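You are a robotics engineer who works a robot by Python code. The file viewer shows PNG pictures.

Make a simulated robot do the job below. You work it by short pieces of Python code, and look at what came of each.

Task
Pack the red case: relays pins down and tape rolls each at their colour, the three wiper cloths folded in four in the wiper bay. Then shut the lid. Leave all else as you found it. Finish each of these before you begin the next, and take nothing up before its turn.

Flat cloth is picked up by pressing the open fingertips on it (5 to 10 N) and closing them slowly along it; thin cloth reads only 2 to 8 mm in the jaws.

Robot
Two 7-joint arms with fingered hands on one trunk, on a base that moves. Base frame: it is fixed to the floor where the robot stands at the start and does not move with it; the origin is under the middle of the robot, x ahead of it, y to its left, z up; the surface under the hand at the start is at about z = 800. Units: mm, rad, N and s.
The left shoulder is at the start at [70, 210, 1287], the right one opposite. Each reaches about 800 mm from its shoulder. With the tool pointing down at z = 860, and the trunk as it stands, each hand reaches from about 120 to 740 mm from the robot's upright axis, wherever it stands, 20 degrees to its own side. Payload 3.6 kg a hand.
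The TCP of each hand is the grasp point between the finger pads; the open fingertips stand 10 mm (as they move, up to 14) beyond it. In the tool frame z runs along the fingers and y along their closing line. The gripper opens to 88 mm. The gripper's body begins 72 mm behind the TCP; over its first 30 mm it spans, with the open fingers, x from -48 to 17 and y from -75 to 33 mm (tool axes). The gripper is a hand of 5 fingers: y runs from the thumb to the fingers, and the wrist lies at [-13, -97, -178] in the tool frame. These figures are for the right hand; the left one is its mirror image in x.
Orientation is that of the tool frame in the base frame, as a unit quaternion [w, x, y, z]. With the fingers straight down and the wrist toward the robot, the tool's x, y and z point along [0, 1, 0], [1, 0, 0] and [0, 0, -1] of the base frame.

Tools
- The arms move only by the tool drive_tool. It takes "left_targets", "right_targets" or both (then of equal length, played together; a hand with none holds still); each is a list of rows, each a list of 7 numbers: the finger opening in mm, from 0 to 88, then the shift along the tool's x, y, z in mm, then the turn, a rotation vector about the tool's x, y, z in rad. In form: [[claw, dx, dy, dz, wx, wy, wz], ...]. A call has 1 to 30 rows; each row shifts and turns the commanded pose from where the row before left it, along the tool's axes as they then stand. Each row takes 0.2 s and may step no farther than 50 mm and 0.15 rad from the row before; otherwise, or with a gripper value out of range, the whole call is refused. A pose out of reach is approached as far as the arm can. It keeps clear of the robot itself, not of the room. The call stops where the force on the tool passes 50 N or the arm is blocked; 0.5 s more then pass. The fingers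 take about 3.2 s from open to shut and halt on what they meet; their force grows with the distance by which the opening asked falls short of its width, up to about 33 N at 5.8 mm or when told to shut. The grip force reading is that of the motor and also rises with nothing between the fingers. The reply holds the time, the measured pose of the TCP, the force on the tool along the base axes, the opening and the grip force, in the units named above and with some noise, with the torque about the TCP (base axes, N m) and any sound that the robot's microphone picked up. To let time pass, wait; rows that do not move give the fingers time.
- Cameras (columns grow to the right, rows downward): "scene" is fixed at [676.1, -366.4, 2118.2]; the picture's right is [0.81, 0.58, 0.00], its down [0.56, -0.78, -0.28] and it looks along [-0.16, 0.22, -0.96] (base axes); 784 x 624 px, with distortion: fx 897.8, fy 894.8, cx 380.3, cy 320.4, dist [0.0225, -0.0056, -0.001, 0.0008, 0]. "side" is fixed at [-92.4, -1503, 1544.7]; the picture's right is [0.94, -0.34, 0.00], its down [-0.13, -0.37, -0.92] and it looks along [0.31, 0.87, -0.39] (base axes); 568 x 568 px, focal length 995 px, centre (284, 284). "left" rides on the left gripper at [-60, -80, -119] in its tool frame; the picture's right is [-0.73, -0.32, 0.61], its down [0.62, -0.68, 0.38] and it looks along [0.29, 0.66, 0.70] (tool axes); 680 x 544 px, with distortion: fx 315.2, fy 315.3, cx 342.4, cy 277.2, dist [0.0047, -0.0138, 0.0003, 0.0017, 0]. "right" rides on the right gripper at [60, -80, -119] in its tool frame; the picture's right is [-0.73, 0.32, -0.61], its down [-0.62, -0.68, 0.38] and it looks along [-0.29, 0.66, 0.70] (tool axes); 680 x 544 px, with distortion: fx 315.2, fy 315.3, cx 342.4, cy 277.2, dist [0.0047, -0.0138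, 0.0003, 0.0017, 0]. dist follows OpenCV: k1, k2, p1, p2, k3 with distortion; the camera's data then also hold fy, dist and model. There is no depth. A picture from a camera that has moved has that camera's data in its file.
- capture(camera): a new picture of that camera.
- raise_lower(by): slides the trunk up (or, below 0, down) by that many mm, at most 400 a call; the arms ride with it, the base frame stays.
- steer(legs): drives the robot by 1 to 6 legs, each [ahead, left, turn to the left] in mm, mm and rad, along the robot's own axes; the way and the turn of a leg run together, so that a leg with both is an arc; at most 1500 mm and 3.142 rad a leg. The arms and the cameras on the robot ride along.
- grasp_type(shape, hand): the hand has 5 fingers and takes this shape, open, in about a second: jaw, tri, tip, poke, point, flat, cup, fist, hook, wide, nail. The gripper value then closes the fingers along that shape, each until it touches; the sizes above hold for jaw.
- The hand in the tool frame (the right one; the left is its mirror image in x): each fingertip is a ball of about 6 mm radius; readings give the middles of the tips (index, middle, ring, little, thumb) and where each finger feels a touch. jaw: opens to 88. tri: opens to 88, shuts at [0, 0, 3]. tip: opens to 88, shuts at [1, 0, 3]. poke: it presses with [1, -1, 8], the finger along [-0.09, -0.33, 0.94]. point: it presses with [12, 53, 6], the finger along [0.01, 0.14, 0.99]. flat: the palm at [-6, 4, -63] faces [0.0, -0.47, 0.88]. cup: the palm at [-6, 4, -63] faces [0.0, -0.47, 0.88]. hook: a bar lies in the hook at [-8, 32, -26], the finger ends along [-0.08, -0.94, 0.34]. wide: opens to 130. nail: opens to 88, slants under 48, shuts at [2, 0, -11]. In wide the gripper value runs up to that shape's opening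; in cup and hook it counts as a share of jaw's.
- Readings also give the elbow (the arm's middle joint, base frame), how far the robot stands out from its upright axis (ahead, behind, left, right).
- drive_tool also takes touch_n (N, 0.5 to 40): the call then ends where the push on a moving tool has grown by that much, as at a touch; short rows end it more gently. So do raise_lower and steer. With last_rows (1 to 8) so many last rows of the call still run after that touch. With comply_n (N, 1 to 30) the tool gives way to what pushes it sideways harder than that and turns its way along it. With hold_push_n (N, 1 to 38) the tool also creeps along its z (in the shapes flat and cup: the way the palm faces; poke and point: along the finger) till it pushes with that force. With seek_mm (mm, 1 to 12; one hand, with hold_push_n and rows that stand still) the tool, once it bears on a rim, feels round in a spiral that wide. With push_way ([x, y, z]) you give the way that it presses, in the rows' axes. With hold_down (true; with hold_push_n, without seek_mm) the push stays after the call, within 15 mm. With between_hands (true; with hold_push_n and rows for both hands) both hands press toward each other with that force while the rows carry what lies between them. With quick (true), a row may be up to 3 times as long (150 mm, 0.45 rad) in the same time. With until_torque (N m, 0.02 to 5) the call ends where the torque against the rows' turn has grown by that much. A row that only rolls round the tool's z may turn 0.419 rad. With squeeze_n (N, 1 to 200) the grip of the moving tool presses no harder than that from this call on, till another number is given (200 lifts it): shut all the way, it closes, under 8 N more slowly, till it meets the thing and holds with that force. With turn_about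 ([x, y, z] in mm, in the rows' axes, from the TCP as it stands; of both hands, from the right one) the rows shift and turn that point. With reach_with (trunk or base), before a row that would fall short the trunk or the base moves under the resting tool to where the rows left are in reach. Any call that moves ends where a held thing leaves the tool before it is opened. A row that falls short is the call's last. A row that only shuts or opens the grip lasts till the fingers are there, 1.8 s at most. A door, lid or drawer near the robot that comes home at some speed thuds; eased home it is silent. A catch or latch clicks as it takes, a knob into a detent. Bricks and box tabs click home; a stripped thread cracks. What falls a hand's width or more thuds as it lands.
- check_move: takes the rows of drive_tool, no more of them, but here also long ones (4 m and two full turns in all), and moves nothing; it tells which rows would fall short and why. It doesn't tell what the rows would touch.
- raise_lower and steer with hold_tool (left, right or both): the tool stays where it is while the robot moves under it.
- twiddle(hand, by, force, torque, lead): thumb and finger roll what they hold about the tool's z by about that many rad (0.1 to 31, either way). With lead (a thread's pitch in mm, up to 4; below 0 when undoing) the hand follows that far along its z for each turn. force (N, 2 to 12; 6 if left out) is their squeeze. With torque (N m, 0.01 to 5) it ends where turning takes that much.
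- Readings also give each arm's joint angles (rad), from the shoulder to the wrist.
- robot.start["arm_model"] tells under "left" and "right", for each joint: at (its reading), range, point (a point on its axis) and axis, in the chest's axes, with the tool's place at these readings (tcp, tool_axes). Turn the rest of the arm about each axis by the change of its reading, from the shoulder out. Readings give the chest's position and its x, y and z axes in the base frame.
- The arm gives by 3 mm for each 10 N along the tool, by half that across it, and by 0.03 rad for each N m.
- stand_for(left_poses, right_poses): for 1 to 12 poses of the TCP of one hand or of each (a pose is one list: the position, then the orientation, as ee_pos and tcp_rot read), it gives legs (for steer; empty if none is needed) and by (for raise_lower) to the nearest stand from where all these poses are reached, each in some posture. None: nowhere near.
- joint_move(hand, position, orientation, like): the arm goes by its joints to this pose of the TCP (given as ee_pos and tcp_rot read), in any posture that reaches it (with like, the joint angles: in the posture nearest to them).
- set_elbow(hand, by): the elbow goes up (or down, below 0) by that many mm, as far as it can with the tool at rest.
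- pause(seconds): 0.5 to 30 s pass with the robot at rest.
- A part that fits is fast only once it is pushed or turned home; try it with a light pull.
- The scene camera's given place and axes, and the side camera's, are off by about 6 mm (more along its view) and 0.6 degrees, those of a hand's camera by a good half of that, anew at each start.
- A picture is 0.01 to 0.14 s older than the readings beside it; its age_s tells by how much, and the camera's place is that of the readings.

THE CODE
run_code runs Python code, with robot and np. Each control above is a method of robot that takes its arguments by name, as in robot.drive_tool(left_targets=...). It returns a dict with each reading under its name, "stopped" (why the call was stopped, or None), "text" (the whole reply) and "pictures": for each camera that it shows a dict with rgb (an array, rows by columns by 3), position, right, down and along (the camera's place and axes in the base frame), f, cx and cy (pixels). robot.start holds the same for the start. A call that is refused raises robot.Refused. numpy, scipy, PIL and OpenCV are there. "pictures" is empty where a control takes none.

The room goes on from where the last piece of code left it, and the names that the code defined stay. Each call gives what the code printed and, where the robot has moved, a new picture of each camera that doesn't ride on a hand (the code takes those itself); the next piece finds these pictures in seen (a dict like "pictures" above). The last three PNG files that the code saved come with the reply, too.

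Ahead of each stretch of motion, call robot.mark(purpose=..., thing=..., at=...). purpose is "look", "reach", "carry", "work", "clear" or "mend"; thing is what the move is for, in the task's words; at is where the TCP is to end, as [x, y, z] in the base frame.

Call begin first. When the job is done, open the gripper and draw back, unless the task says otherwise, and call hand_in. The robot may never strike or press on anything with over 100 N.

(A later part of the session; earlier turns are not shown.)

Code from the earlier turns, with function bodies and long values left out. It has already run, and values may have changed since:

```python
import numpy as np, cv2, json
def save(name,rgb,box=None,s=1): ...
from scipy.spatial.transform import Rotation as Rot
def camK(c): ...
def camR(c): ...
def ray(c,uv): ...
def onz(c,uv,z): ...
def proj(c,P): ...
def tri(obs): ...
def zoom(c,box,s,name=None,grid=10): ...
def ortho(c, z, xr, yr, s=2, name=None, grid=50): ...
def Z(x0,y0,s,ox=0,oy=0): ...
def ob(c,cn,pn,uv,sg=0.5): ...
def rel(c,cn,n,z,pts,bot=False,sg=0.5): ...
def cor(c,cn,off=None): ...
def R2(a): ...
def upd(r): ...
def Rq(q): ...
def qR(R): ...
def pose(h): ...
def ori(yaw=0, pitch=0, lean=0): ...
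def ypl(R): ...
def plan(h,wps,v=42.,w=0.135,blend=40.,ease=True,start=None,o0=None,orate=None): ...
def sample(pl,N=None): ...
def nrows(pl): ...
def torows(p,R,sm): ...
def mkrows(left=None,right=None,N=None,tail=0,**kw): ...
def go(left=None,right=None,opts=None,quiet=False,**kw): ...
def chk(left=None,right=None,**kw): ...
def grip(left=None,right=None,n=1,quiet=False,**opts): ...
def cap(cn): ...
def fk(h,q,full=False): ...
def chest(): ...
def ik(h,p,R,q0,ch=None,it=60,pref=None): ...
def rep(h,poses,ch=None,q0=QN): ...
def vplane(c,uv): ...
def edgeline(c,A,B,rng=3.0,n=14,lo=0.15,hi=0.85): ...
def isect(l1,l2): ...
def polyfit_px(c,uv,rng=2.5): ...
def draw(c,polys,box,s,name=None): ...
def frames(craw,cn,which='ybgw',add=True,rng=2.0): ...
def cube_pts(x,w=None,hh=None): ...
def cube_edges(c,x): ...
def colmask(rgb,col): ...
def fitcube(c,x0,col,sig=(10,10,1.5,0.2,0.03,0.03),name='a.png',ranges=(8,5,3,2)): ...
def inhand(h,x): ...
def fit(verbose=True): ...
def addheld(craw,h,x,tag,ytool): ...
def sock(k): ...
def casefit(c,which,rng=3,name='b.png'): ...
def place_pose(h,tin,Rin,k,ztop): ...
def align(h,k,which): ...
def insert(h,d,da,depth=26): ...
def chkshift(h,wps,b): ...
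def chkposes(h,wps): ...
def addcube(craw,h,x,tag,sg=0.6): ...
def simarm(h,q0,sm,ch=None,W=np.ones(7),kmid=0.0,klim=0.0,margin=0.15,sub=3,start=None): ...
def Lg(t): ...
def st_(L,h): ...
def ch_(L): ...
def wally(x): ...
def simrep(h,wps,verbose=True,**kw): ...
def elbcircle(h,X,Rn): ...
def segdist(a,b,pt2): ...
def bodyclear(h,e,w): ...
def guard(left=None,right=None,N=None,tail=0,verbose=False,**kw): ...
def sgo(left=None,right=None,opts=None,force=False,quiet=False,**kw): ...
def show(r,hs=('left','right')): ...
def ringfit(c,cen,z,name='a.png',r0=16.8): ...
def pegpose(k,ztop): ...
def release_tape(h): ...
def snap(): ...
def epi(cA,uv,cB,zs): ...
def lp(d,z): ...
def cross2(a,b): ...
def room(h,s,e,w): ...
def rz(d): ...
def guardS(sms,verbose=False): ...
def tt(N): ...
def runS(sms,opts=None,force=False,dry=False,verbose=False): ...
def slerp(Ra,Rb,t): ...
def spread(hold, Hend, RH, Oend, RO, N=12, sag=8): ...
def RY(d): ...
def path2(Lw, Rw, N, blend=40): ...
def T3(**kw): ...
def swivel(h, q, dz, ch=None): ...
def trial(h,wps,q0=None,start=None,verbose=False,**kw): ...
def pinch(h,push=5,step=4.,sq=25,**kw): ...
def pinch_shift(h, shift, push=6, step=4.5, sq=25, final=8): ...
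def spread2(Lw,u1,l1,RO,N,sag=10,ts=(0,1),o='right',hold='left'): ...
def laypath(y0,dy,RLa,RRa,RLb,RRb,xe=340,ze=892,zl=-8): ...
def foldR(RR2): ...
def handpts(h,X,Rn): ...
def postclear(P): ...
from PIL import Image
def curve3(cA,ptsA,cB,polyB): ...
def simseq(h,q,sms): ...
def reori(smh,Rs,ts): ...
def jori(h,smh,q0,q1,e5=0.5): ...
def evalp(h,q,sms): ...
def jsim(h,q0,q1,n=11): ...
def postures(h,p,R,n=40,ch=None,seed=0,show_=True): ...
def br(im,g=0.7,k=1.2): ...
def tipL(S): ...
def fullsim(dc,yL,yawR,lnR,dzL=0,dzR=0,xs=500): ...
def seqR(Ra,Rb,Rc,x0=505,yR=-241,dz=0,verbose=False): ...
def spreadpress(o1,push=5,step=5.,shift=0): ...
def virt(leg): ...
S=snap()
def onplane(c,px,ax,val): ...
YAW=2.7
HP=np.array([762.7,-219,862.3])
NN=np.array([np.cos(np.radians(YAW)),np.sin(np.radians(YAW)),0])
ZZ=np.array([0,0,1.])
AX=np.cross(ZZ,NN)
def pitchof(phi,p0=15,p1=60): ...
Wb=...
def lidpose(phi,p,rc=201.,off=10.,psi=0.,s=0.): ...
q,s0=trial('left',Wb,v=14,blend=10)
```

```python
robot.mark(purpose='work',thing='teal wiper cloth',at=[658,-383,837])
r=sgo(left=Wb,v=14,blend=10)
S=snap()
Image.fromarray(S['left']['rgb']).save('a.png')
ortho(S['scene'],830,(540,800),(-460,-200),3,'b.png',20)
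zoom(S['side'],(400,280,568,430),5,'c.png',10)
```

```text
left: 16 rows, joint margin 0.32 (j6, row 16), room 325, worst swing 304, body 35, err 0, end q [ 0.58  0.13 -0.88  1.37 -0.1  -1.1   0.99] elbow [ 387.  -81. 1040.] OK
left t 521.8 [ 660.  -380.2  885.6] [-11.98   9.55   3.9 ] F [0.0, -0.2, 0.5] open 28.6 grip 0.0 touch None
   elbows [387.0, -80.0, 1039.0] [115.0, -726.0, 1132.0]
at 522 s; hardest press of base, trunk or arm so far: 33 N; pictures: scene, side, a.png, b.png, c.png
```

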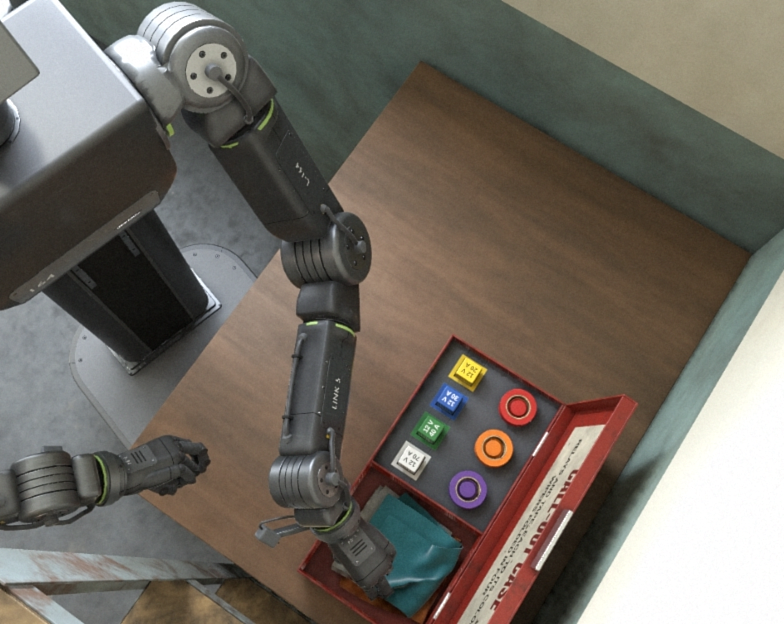

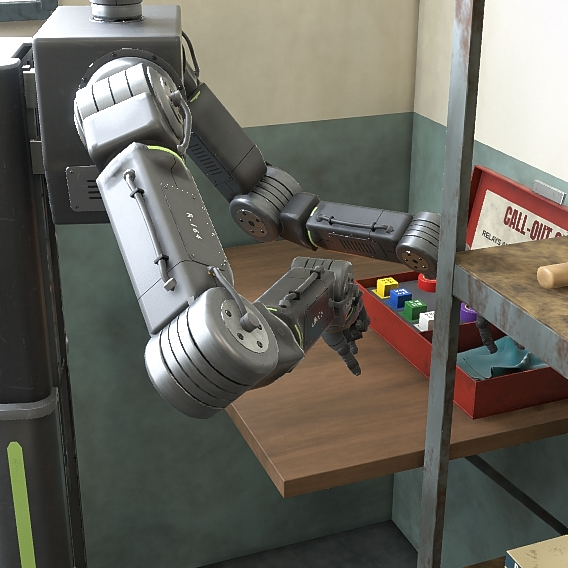

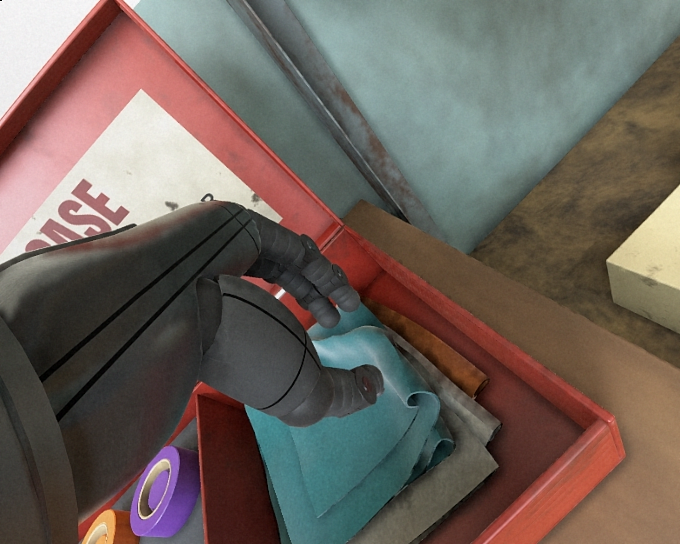

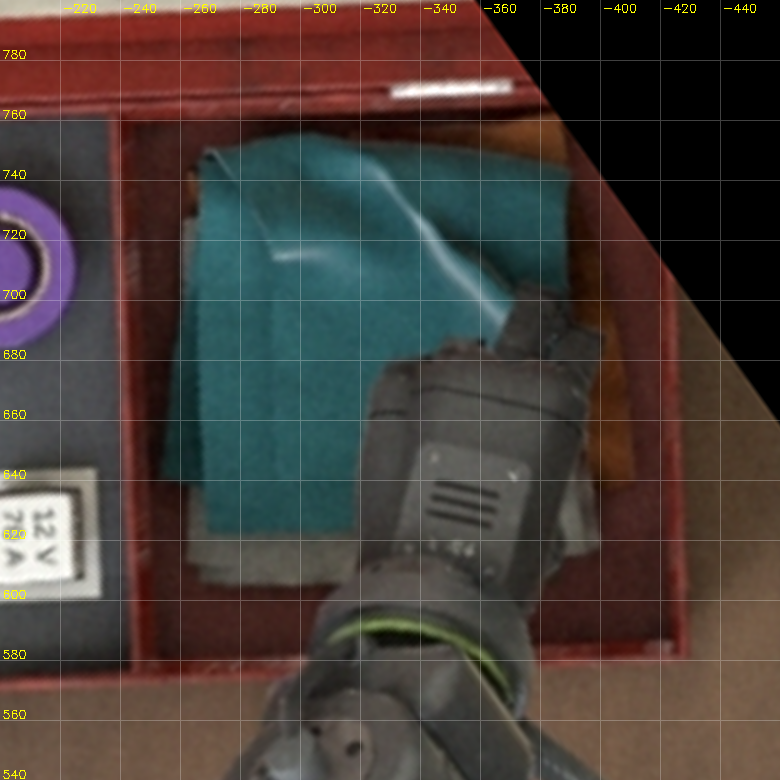

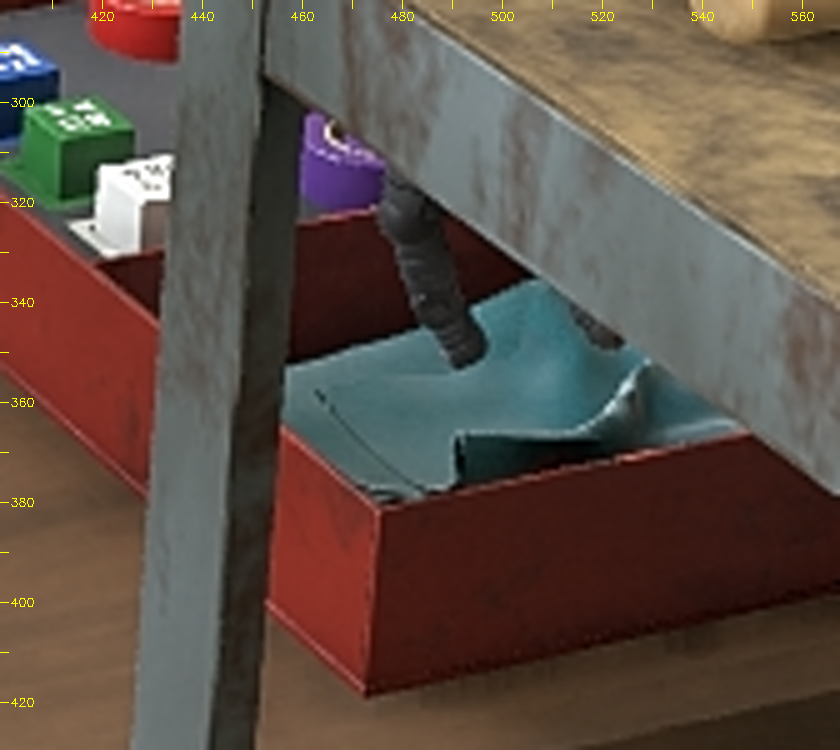

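```python
zoom({'rgb':br(S['left']['rgb'],0.75,1.15)},(230,270,530,544),4,'a.png',20)
Image.fromarray(br(ortho(S['left'],826,(590,780),(-430,-230),5,None,20),0.75,1.15)).save('b.png')
Image.fromarray(br(ortho(S['scene'],826,(590,780),(-430,-230),5,None,20),0.7,1.25)).save('c.png')
print(T3(left=(412,394),side=(491.5,367)))
```

```text
[ 636.8 -380.8  852.1] [[np.float64(0.1), np.float64(0.2)], [np.float64(0.1), np.float64(-0.0)]]
[ 636.7733743  -380.78865641  852.11566911]
at 522 s; hardest press of base, trunk or arm so far: 33 N; pictures: a.png, b.png, c.png
```

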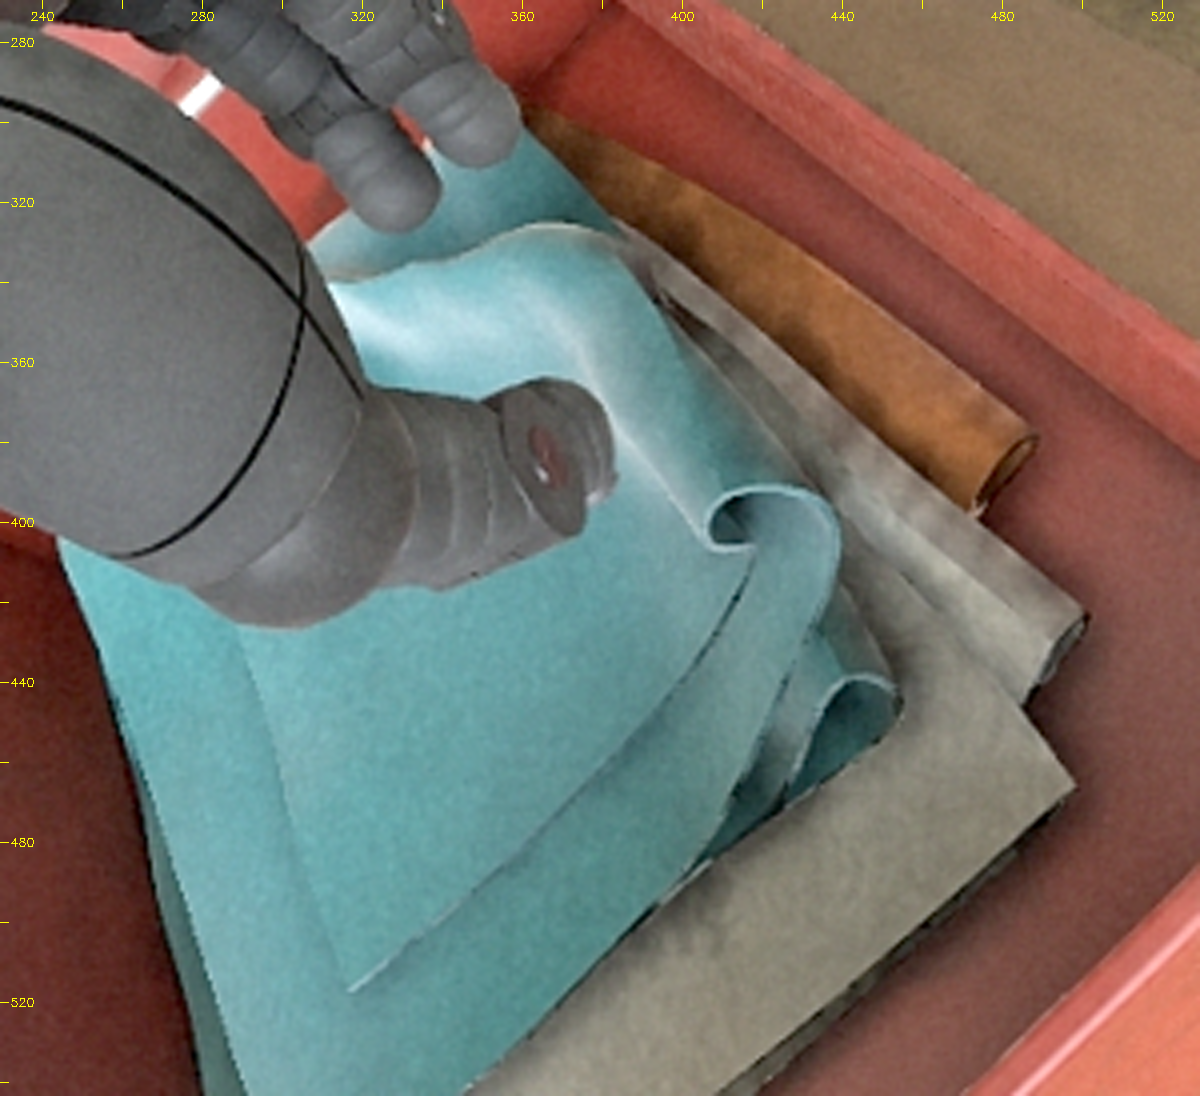

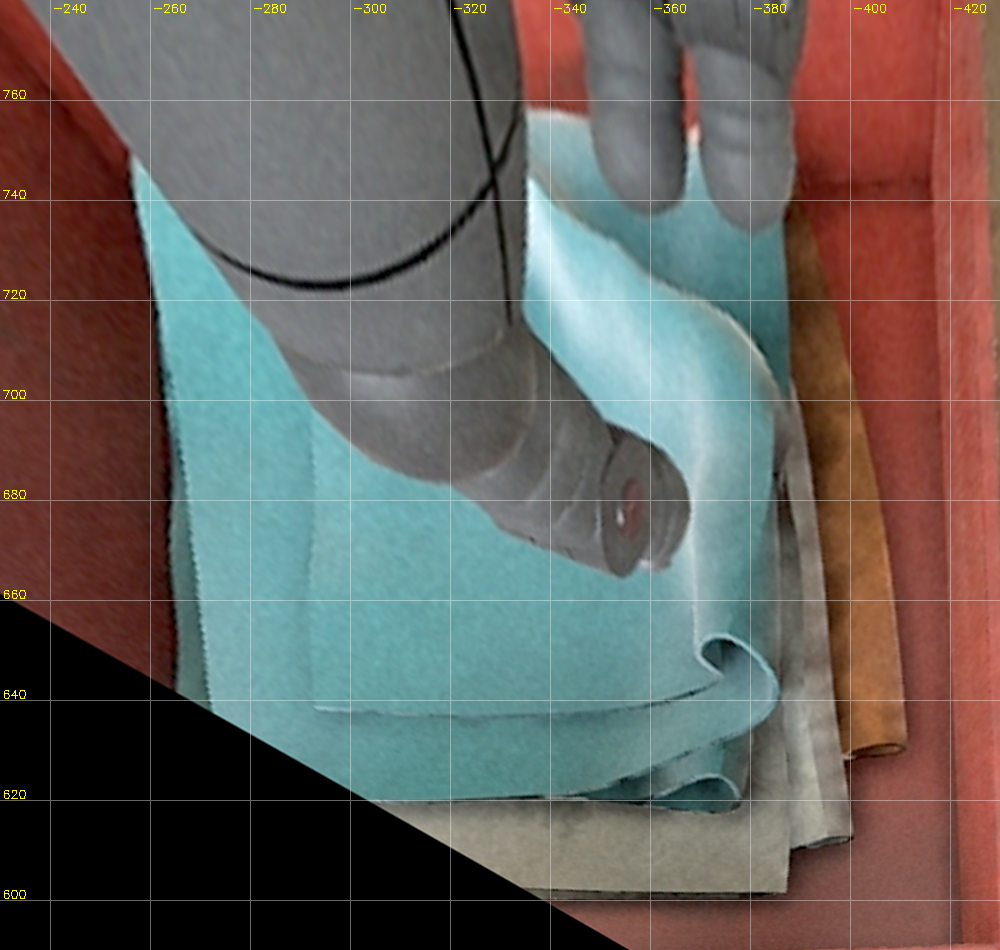

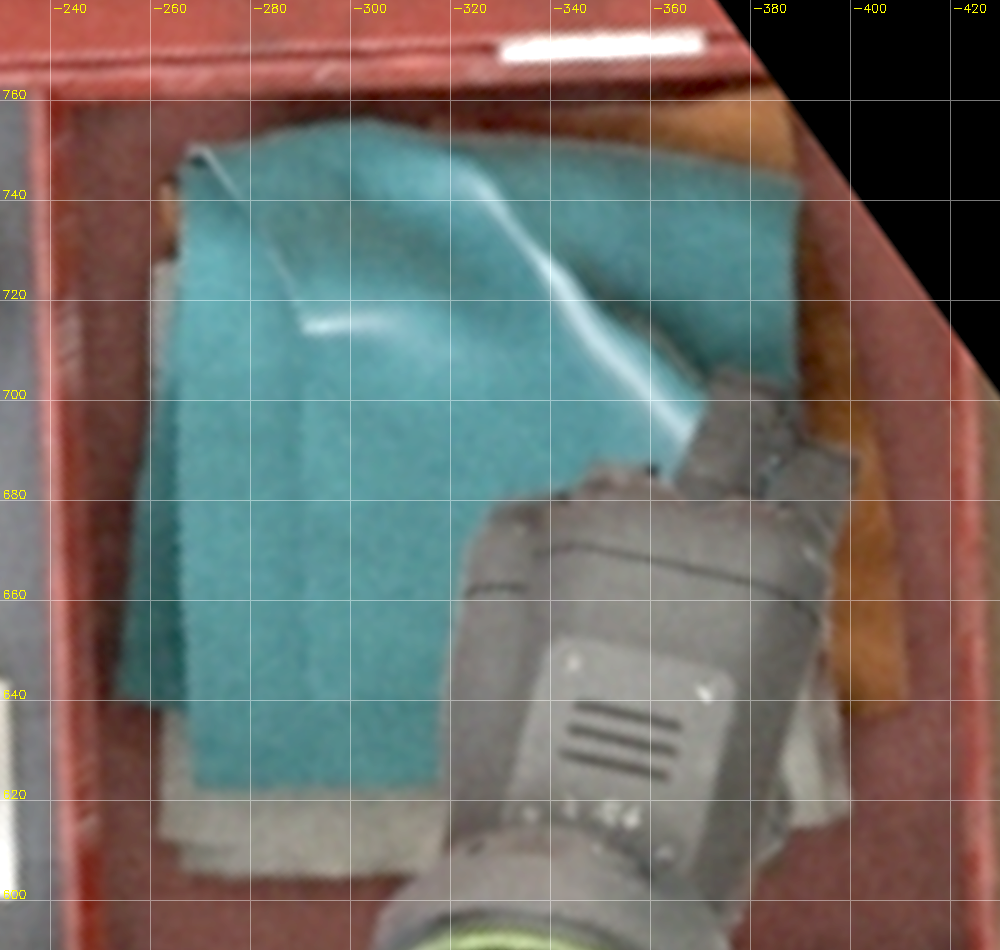

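```python
robot.mark(purpose='mend',thing='teal wiper cloth',at=[660,-303,828])
R=ori(-12,4,2)
r=sgo(left=[((672,-338,872),ori(-12,6,3),28),((677,-327,848),R,28),((676,-326,829),R,28),((667,-313,827.5),R,28)],v=13,blend=5)
S=snap()
zoom({'rgb':br(S['left']['rgb'],0.75,1.15)},(230,230,680,544),3,'a.png',20)
Image.fromarray(br(ortho(S['scene'],826,(590,780),(-430,-230),5,None,20),0.7,1.25)).save('b.png')
Image.fromarray(br(ortho(S['left'],824,(590,780),(-430,-230),5,None,20),0.75,1.15)).save('c.png')
```

```text
left: 10 rows, joint margin 0.31 (j6, row 1), room 342, worst swing 322, body 42, err 0, end q [ 0.53  0.24 -0.85  1.3   0.02 -1.    0.92] elbow [ 383.  -45. 1036.] OK
left t 524.2 [ 667.8 -313.4  827.2] [-12.2    4.27   1.83] F [0.0, -0.7, 1.1] open 28.3 grip 0.0 touch None
   elbows [383.0, -43.0, 1035.0] [115.0, -726.0, 1132.0]
at 524 s; hardest press of base, trunk or arm so far: 33 N; pictures: scene, side, a.png, b.png, c.png
```

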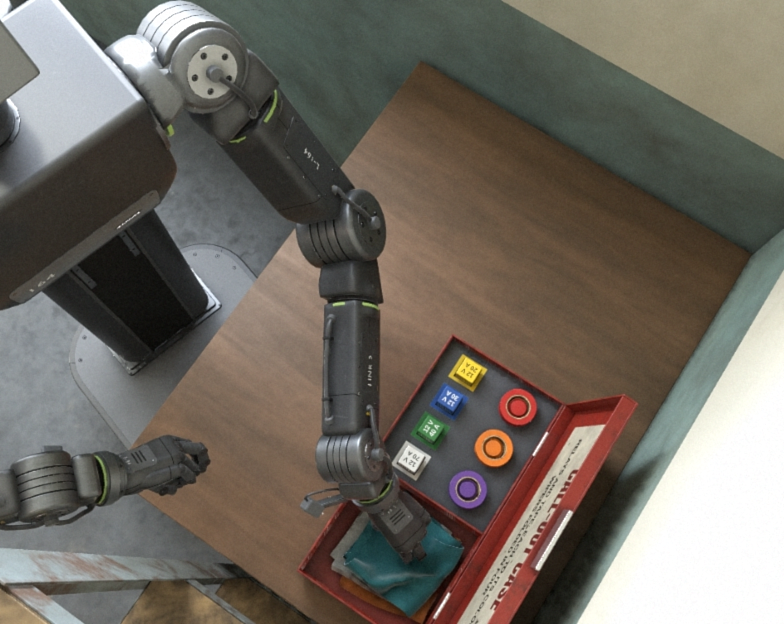

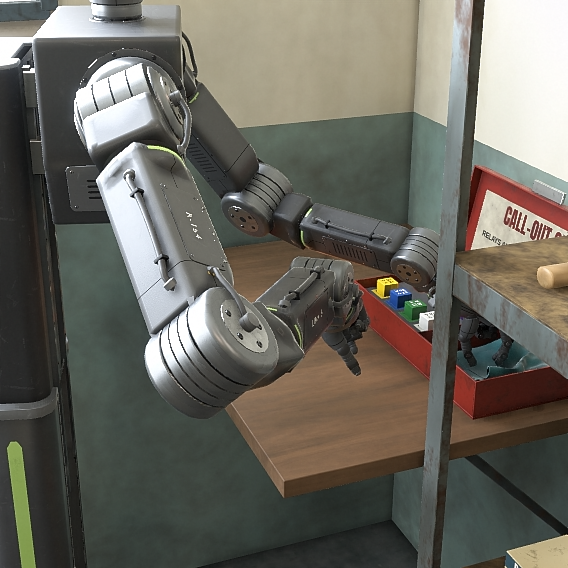

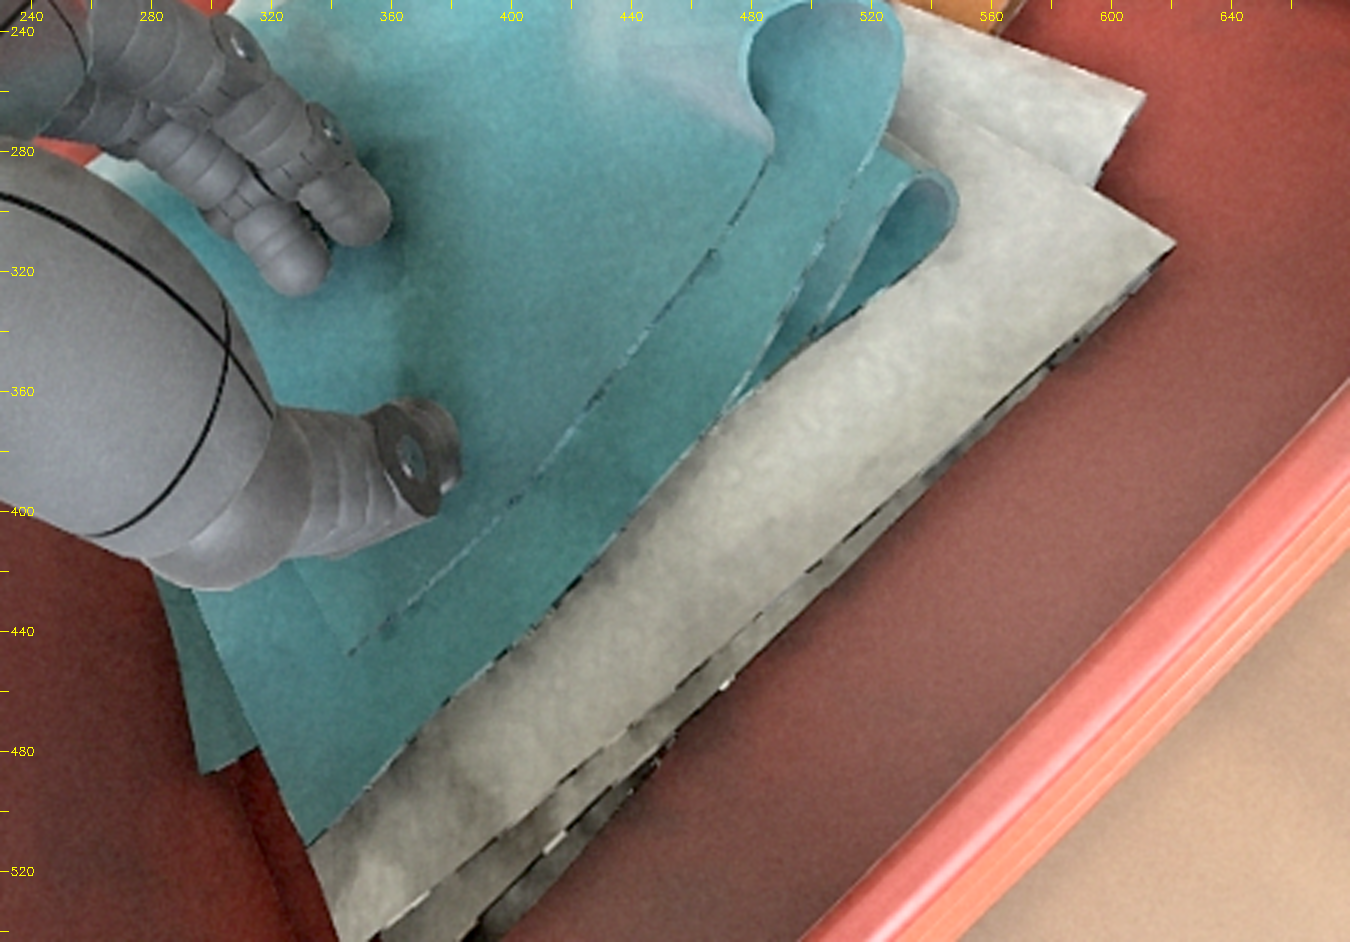

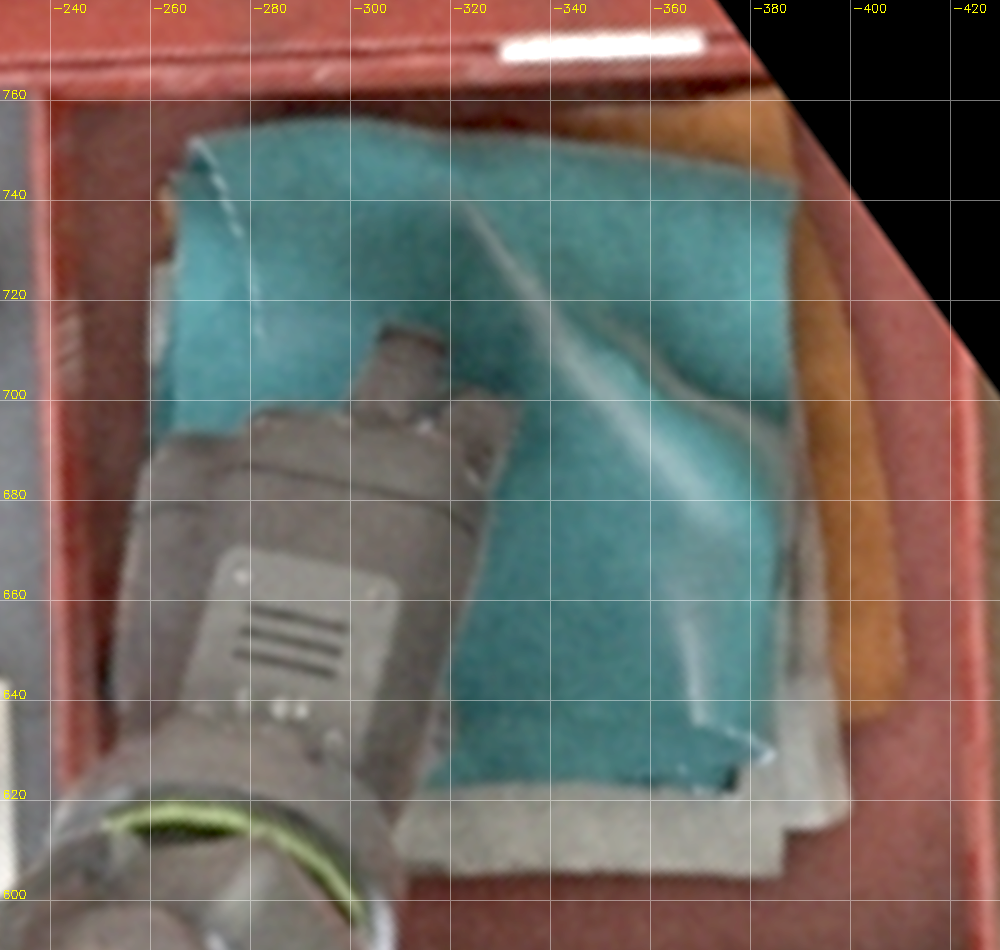

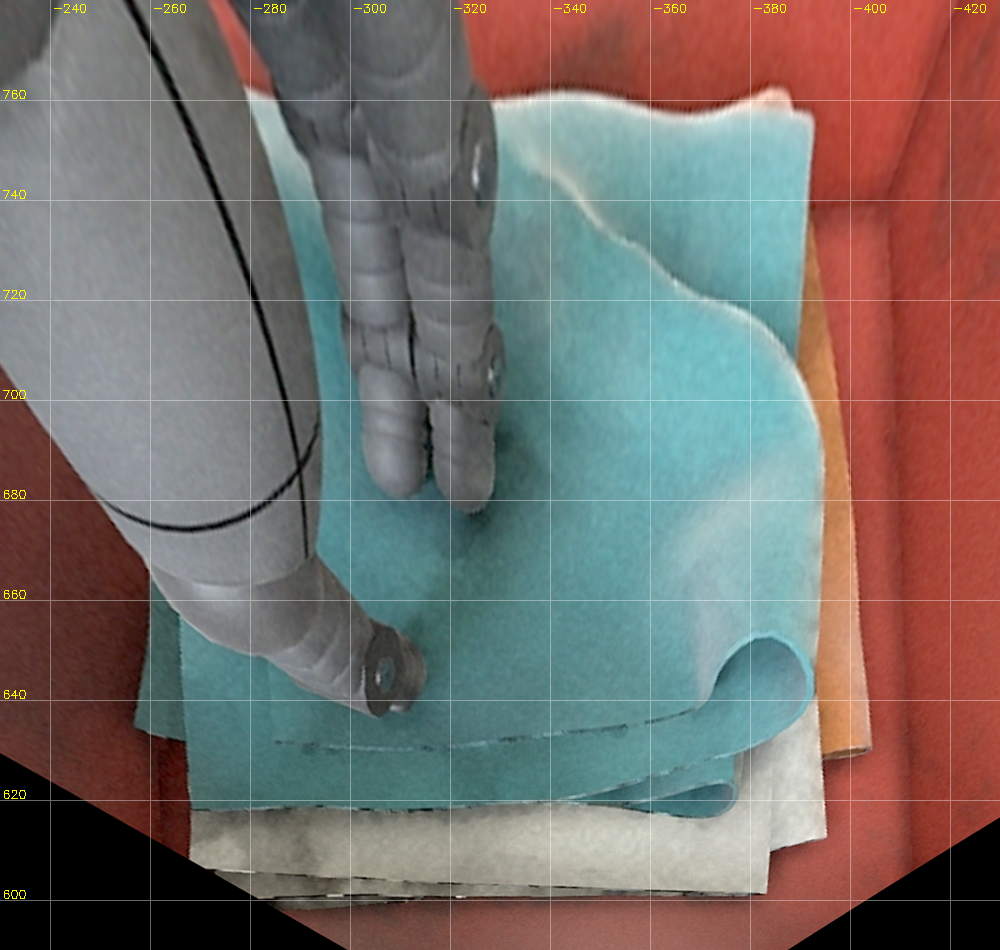

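```python
r=sgo(left=[((657.5,-297,826.5),R,28)],v=7)
S=snap()
zoom({'rgb':br(S['left']['rgb'],0.75,1.15)},(230,150,680,500),3,'a.png',20)
Image.fromarray(br(ortho(S['scene'],826,(590,780),(-430,-230),5,None,20),0.7,1.25)).save('b.png')
Image.fromarray(br(ortho(S['left'],822,(590,780),(-430,-230),5,None,20),0.75,1.15)).save('c.png')
```

```text
left: 5 rows, joint margin 0.40 (j6, row 5), room 324, worst swing 303, body 54, err 0, end q [ 0.49  0.29 -0.85  1.38  0.02 -1.02  0.92] elbow [ 376.  -27. 1032.] OK
left t 525.7 [ 657.4 -296.8  826.7] [-11.71   3.89   2.13] F [0.3, -1.5, 1.7] open 26.9 grip 0.0 touch None
   elbows [375.0, -25.0, 1031.0] [115.0, -726.0, 1132.0]
at 526 s; hardest press of base, trunk or arm so far: 33 N; pictures: scene, side, a.png, b.png, c.png
```

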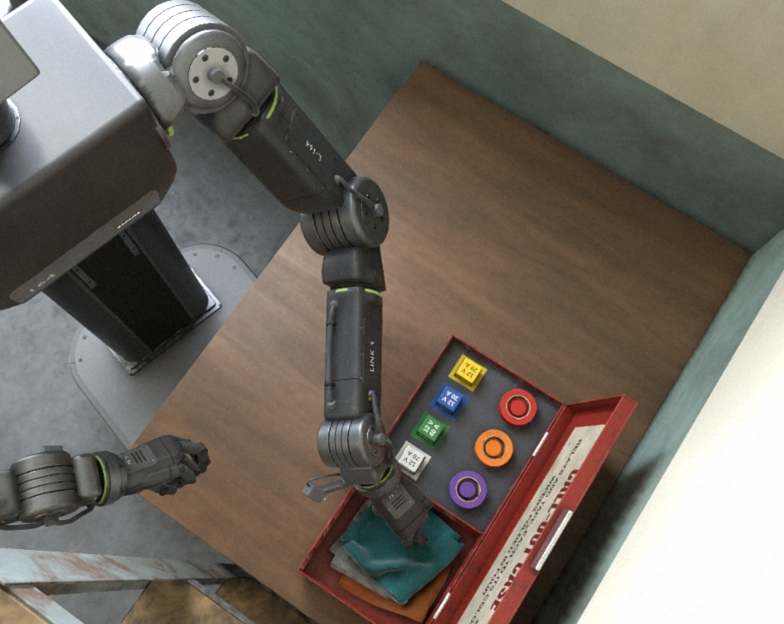

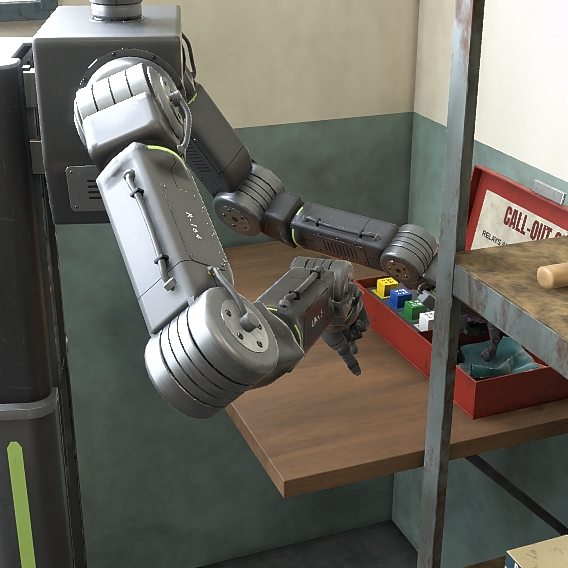

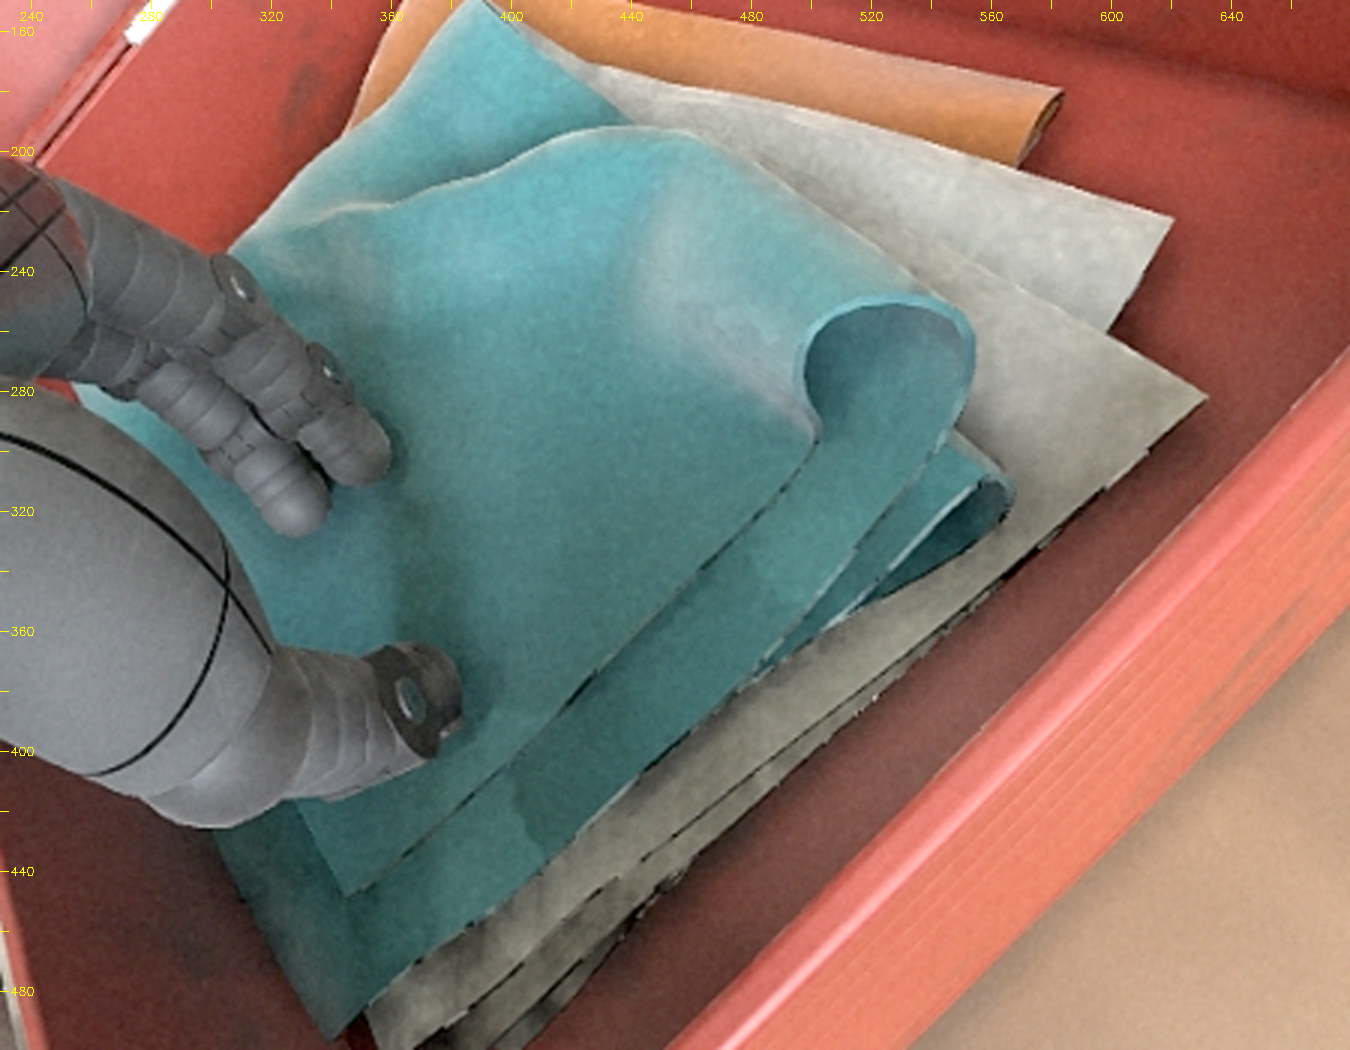

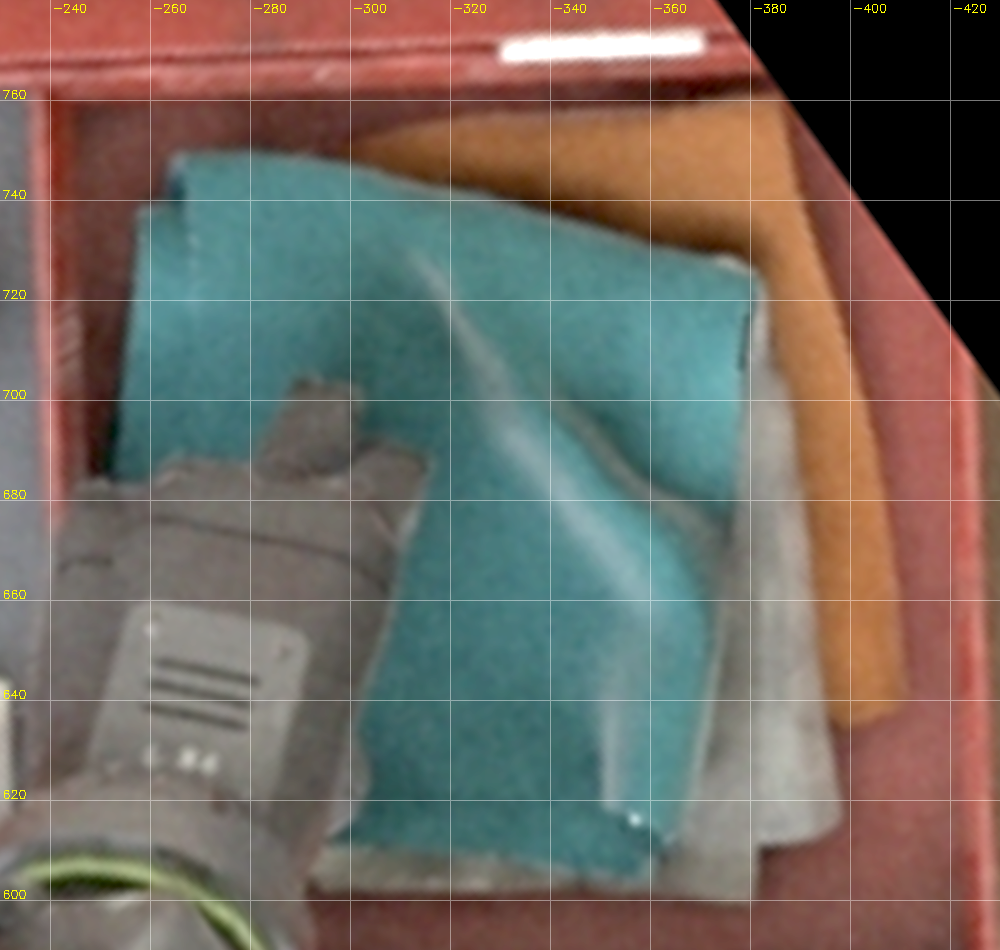

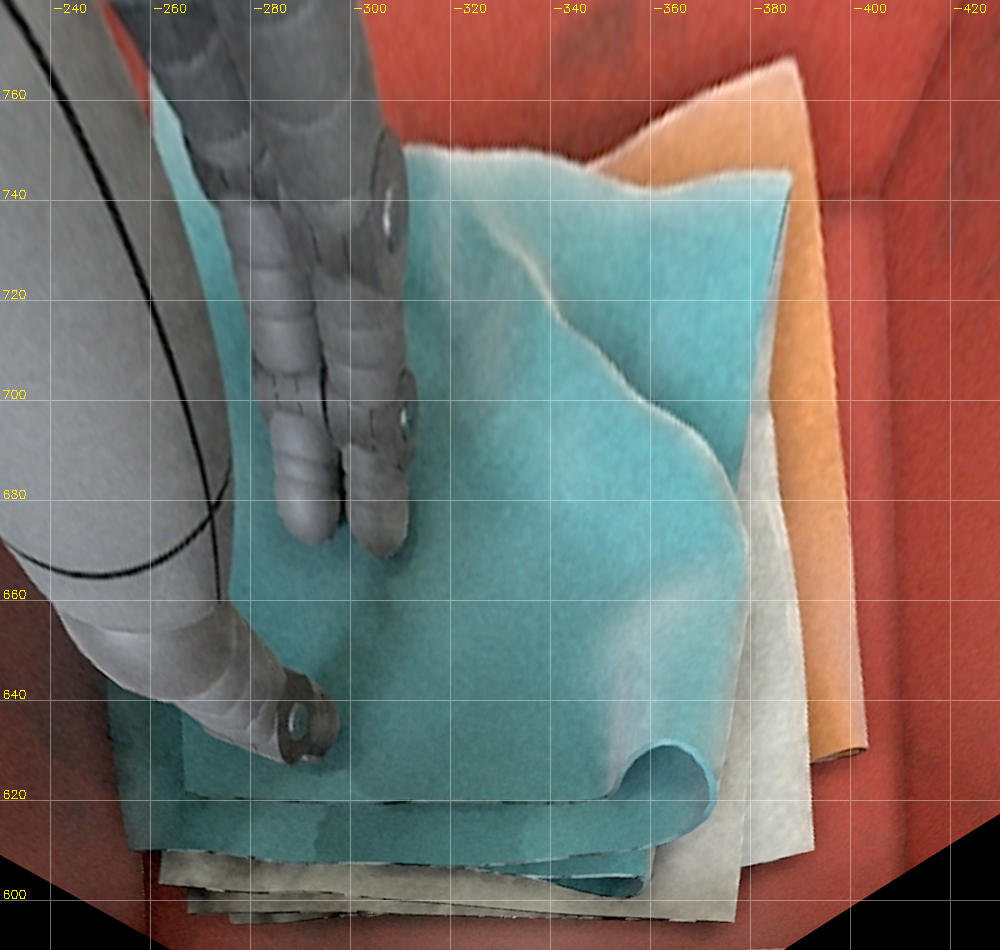

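```python
PSI=-12;P0p=13
P0,R0_=lidpose(102.8,P0p,s=12,psi=PSI)
robot.mark(purpose='reach',thing='lid',at=[float(x) for x in P0.round(0)])
r=sgo(left=[((658,-296,868),ori(-12,7,3),28),((702,-250,985),ori(-8,22,8),28)],v=30,blend=20)
S=snap()
Image.fromarray(br(S['left']['rgb'],0.8,1.1)).save('a.png')
Image.fromarray(br(ortho(S['scene'],826,(570,790),(-440,-200),5,None,20),0.7,1.25)).save('b.png')
zoom(S['side'],(400,280,568,430),5,'c.png',10)
```

```text
left: 8 rows, joint margin 0.32 (j6, row 3), room 258, worst swing 221, body 61, err 0, end q [ 0.49  0.51 -0.69  1.81 -0.   -1.07  0.97] elbow [ 383.   39. 1053.] OK
left t 528.1 [ 701.6 -249.3  984.5] [-8.02 21.88  8.22] F [-0.7, -0.7, 0.9] open 27.7 grip 0.1 touch None
   elbows [382.0, 42.0, 1052.0] [115.0, -726.0, 1132.0]
at 528 s; hardest press of base, trunk or arm so far: 33 N; pictures: scene, side, a.png, b.png, c.png
```

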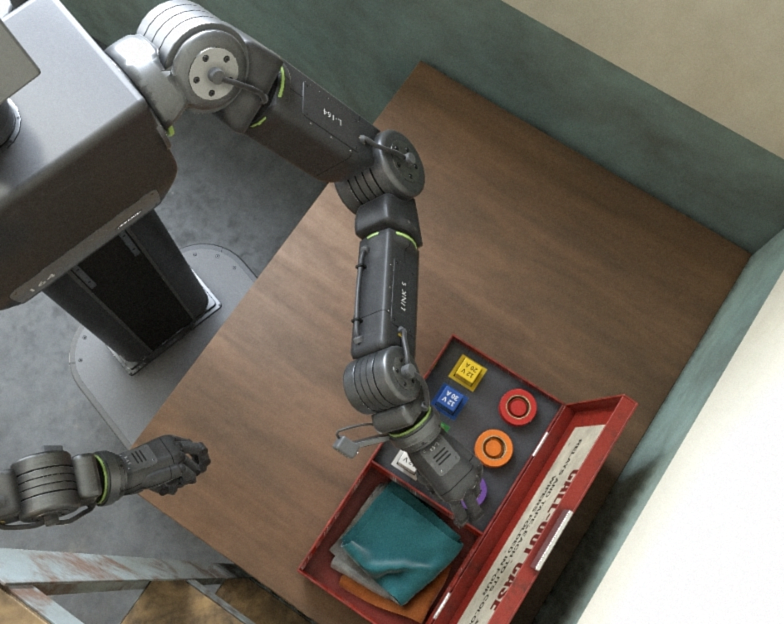

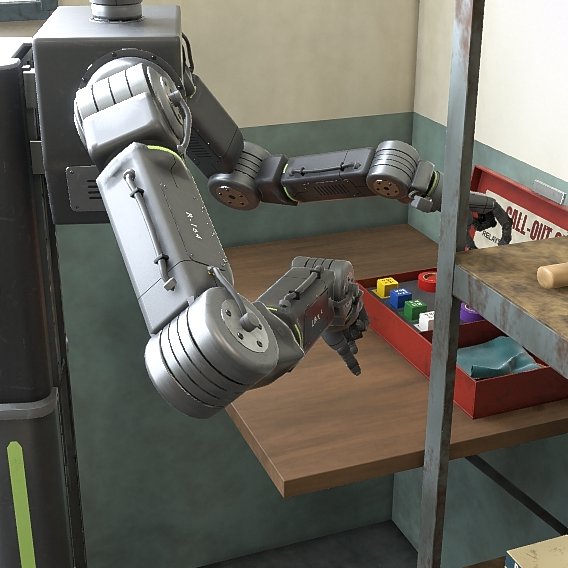

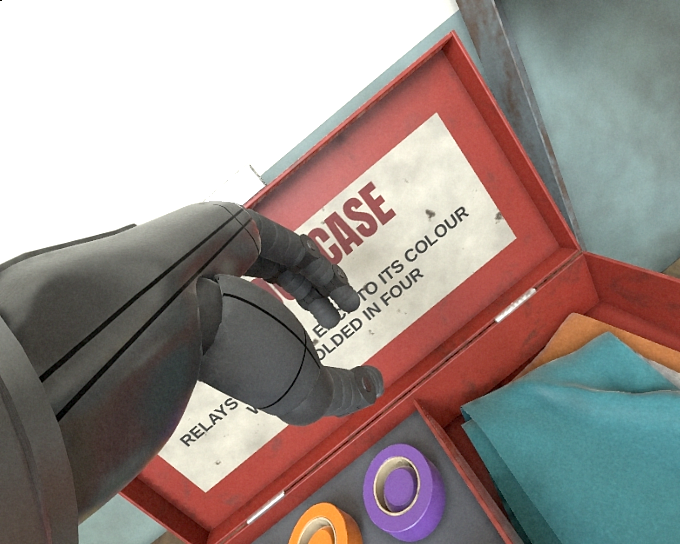

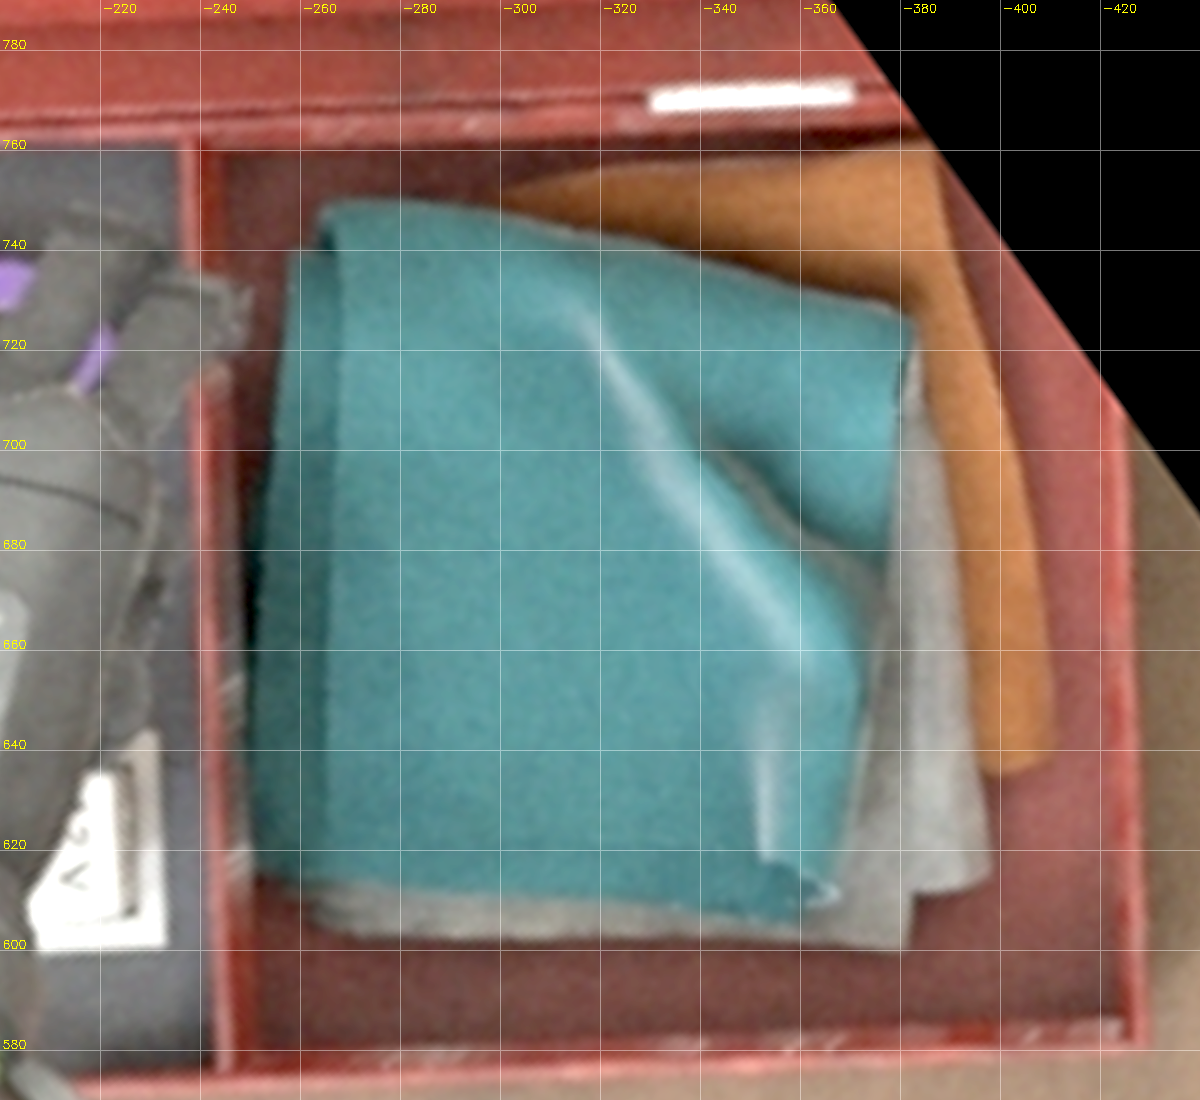

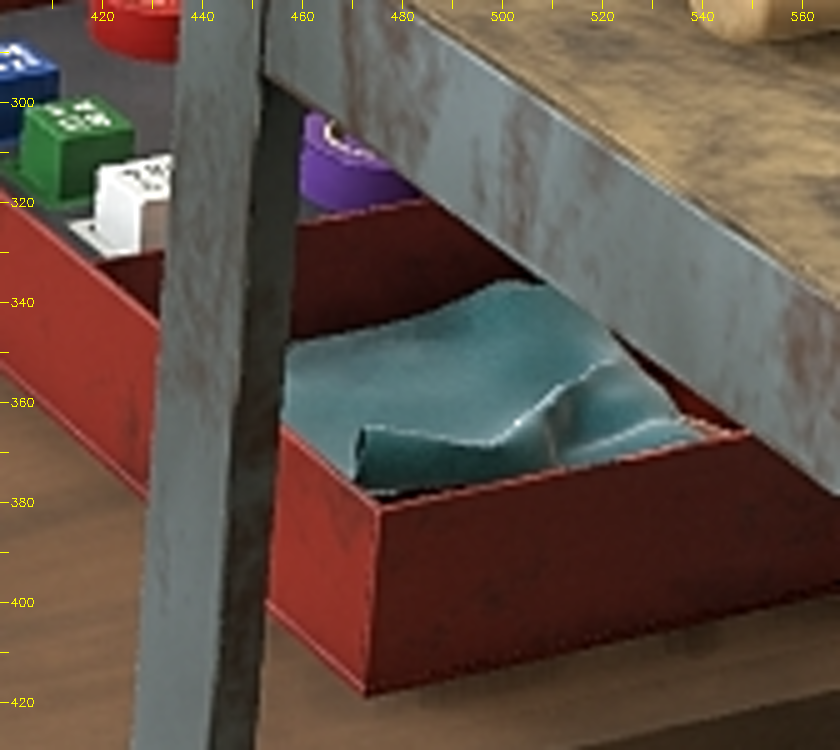

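```python
zoom(S['left'],(200,140,300,220),10,'a.png',10)
zoom(S['left'],(420,10,500,70),10,'b.png',10)
print('hinge R end',T3(scene=(434.5,618),left=(535,290)),'hinge R start',T3(scene=(456,584.5),left=(496,322)))
print('hinge L',T3(scene=(546.5,431.5),left=(247,523)),T3(scene=(532.5,455.5),left=(284,492)))
for P in [(816.4,-258.2,1064.4),(821.8,-258,1063.7),(813.6,-257.8,1046.6),(814,-419,1046.7)]: print(P,proj(S['left'],np.array(P,float)))
```

```text
[ 769.6 -370.1  860.9] [[np.float64(-0.5), np.float64(0.2)], [np.float64(-1.0), np.float64(0.3)]]
[ 766.4 -323.5  865.1] [[np.float64(-4.0), np.float64(2.8)], [np.float64(-8.4), np.float64(2.9)]]
hinge R end [ 769.63033446 -370.11828956  860.94963792] hinge R start [ 766.41129677 -323.50685535  865.14099476]
[755.4 -71.2 863.9] [[np.float64(-0.0), np.float64(-0.2)], [np.float64(0.3), np.float64(-0.5)]]
[ 757.8 -111.1  864. ] [[np.float64(-0.0), np.float64(-0.3)], [np.float64(0.3), np.float64(-0.4)]]
hinge L [755.38171217 -71.19984741 863.93020493] [ 757.83343795 -111.13034858  864.00398992]
(816.4, -258.2, 1064.4) [248.85250302 163.78270485]
(821.8, -258, 1063.7) [249.63951023 164.43515583]
(813.6, -257.8, 1046.6) [266.49224919 185.95776037]
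(814, -419, 1046.7) [452.02502433  30.63634103]
at 528 s; hardest press of base, trunk or arm so far: 33 N; pictures: a.png, b.png
```

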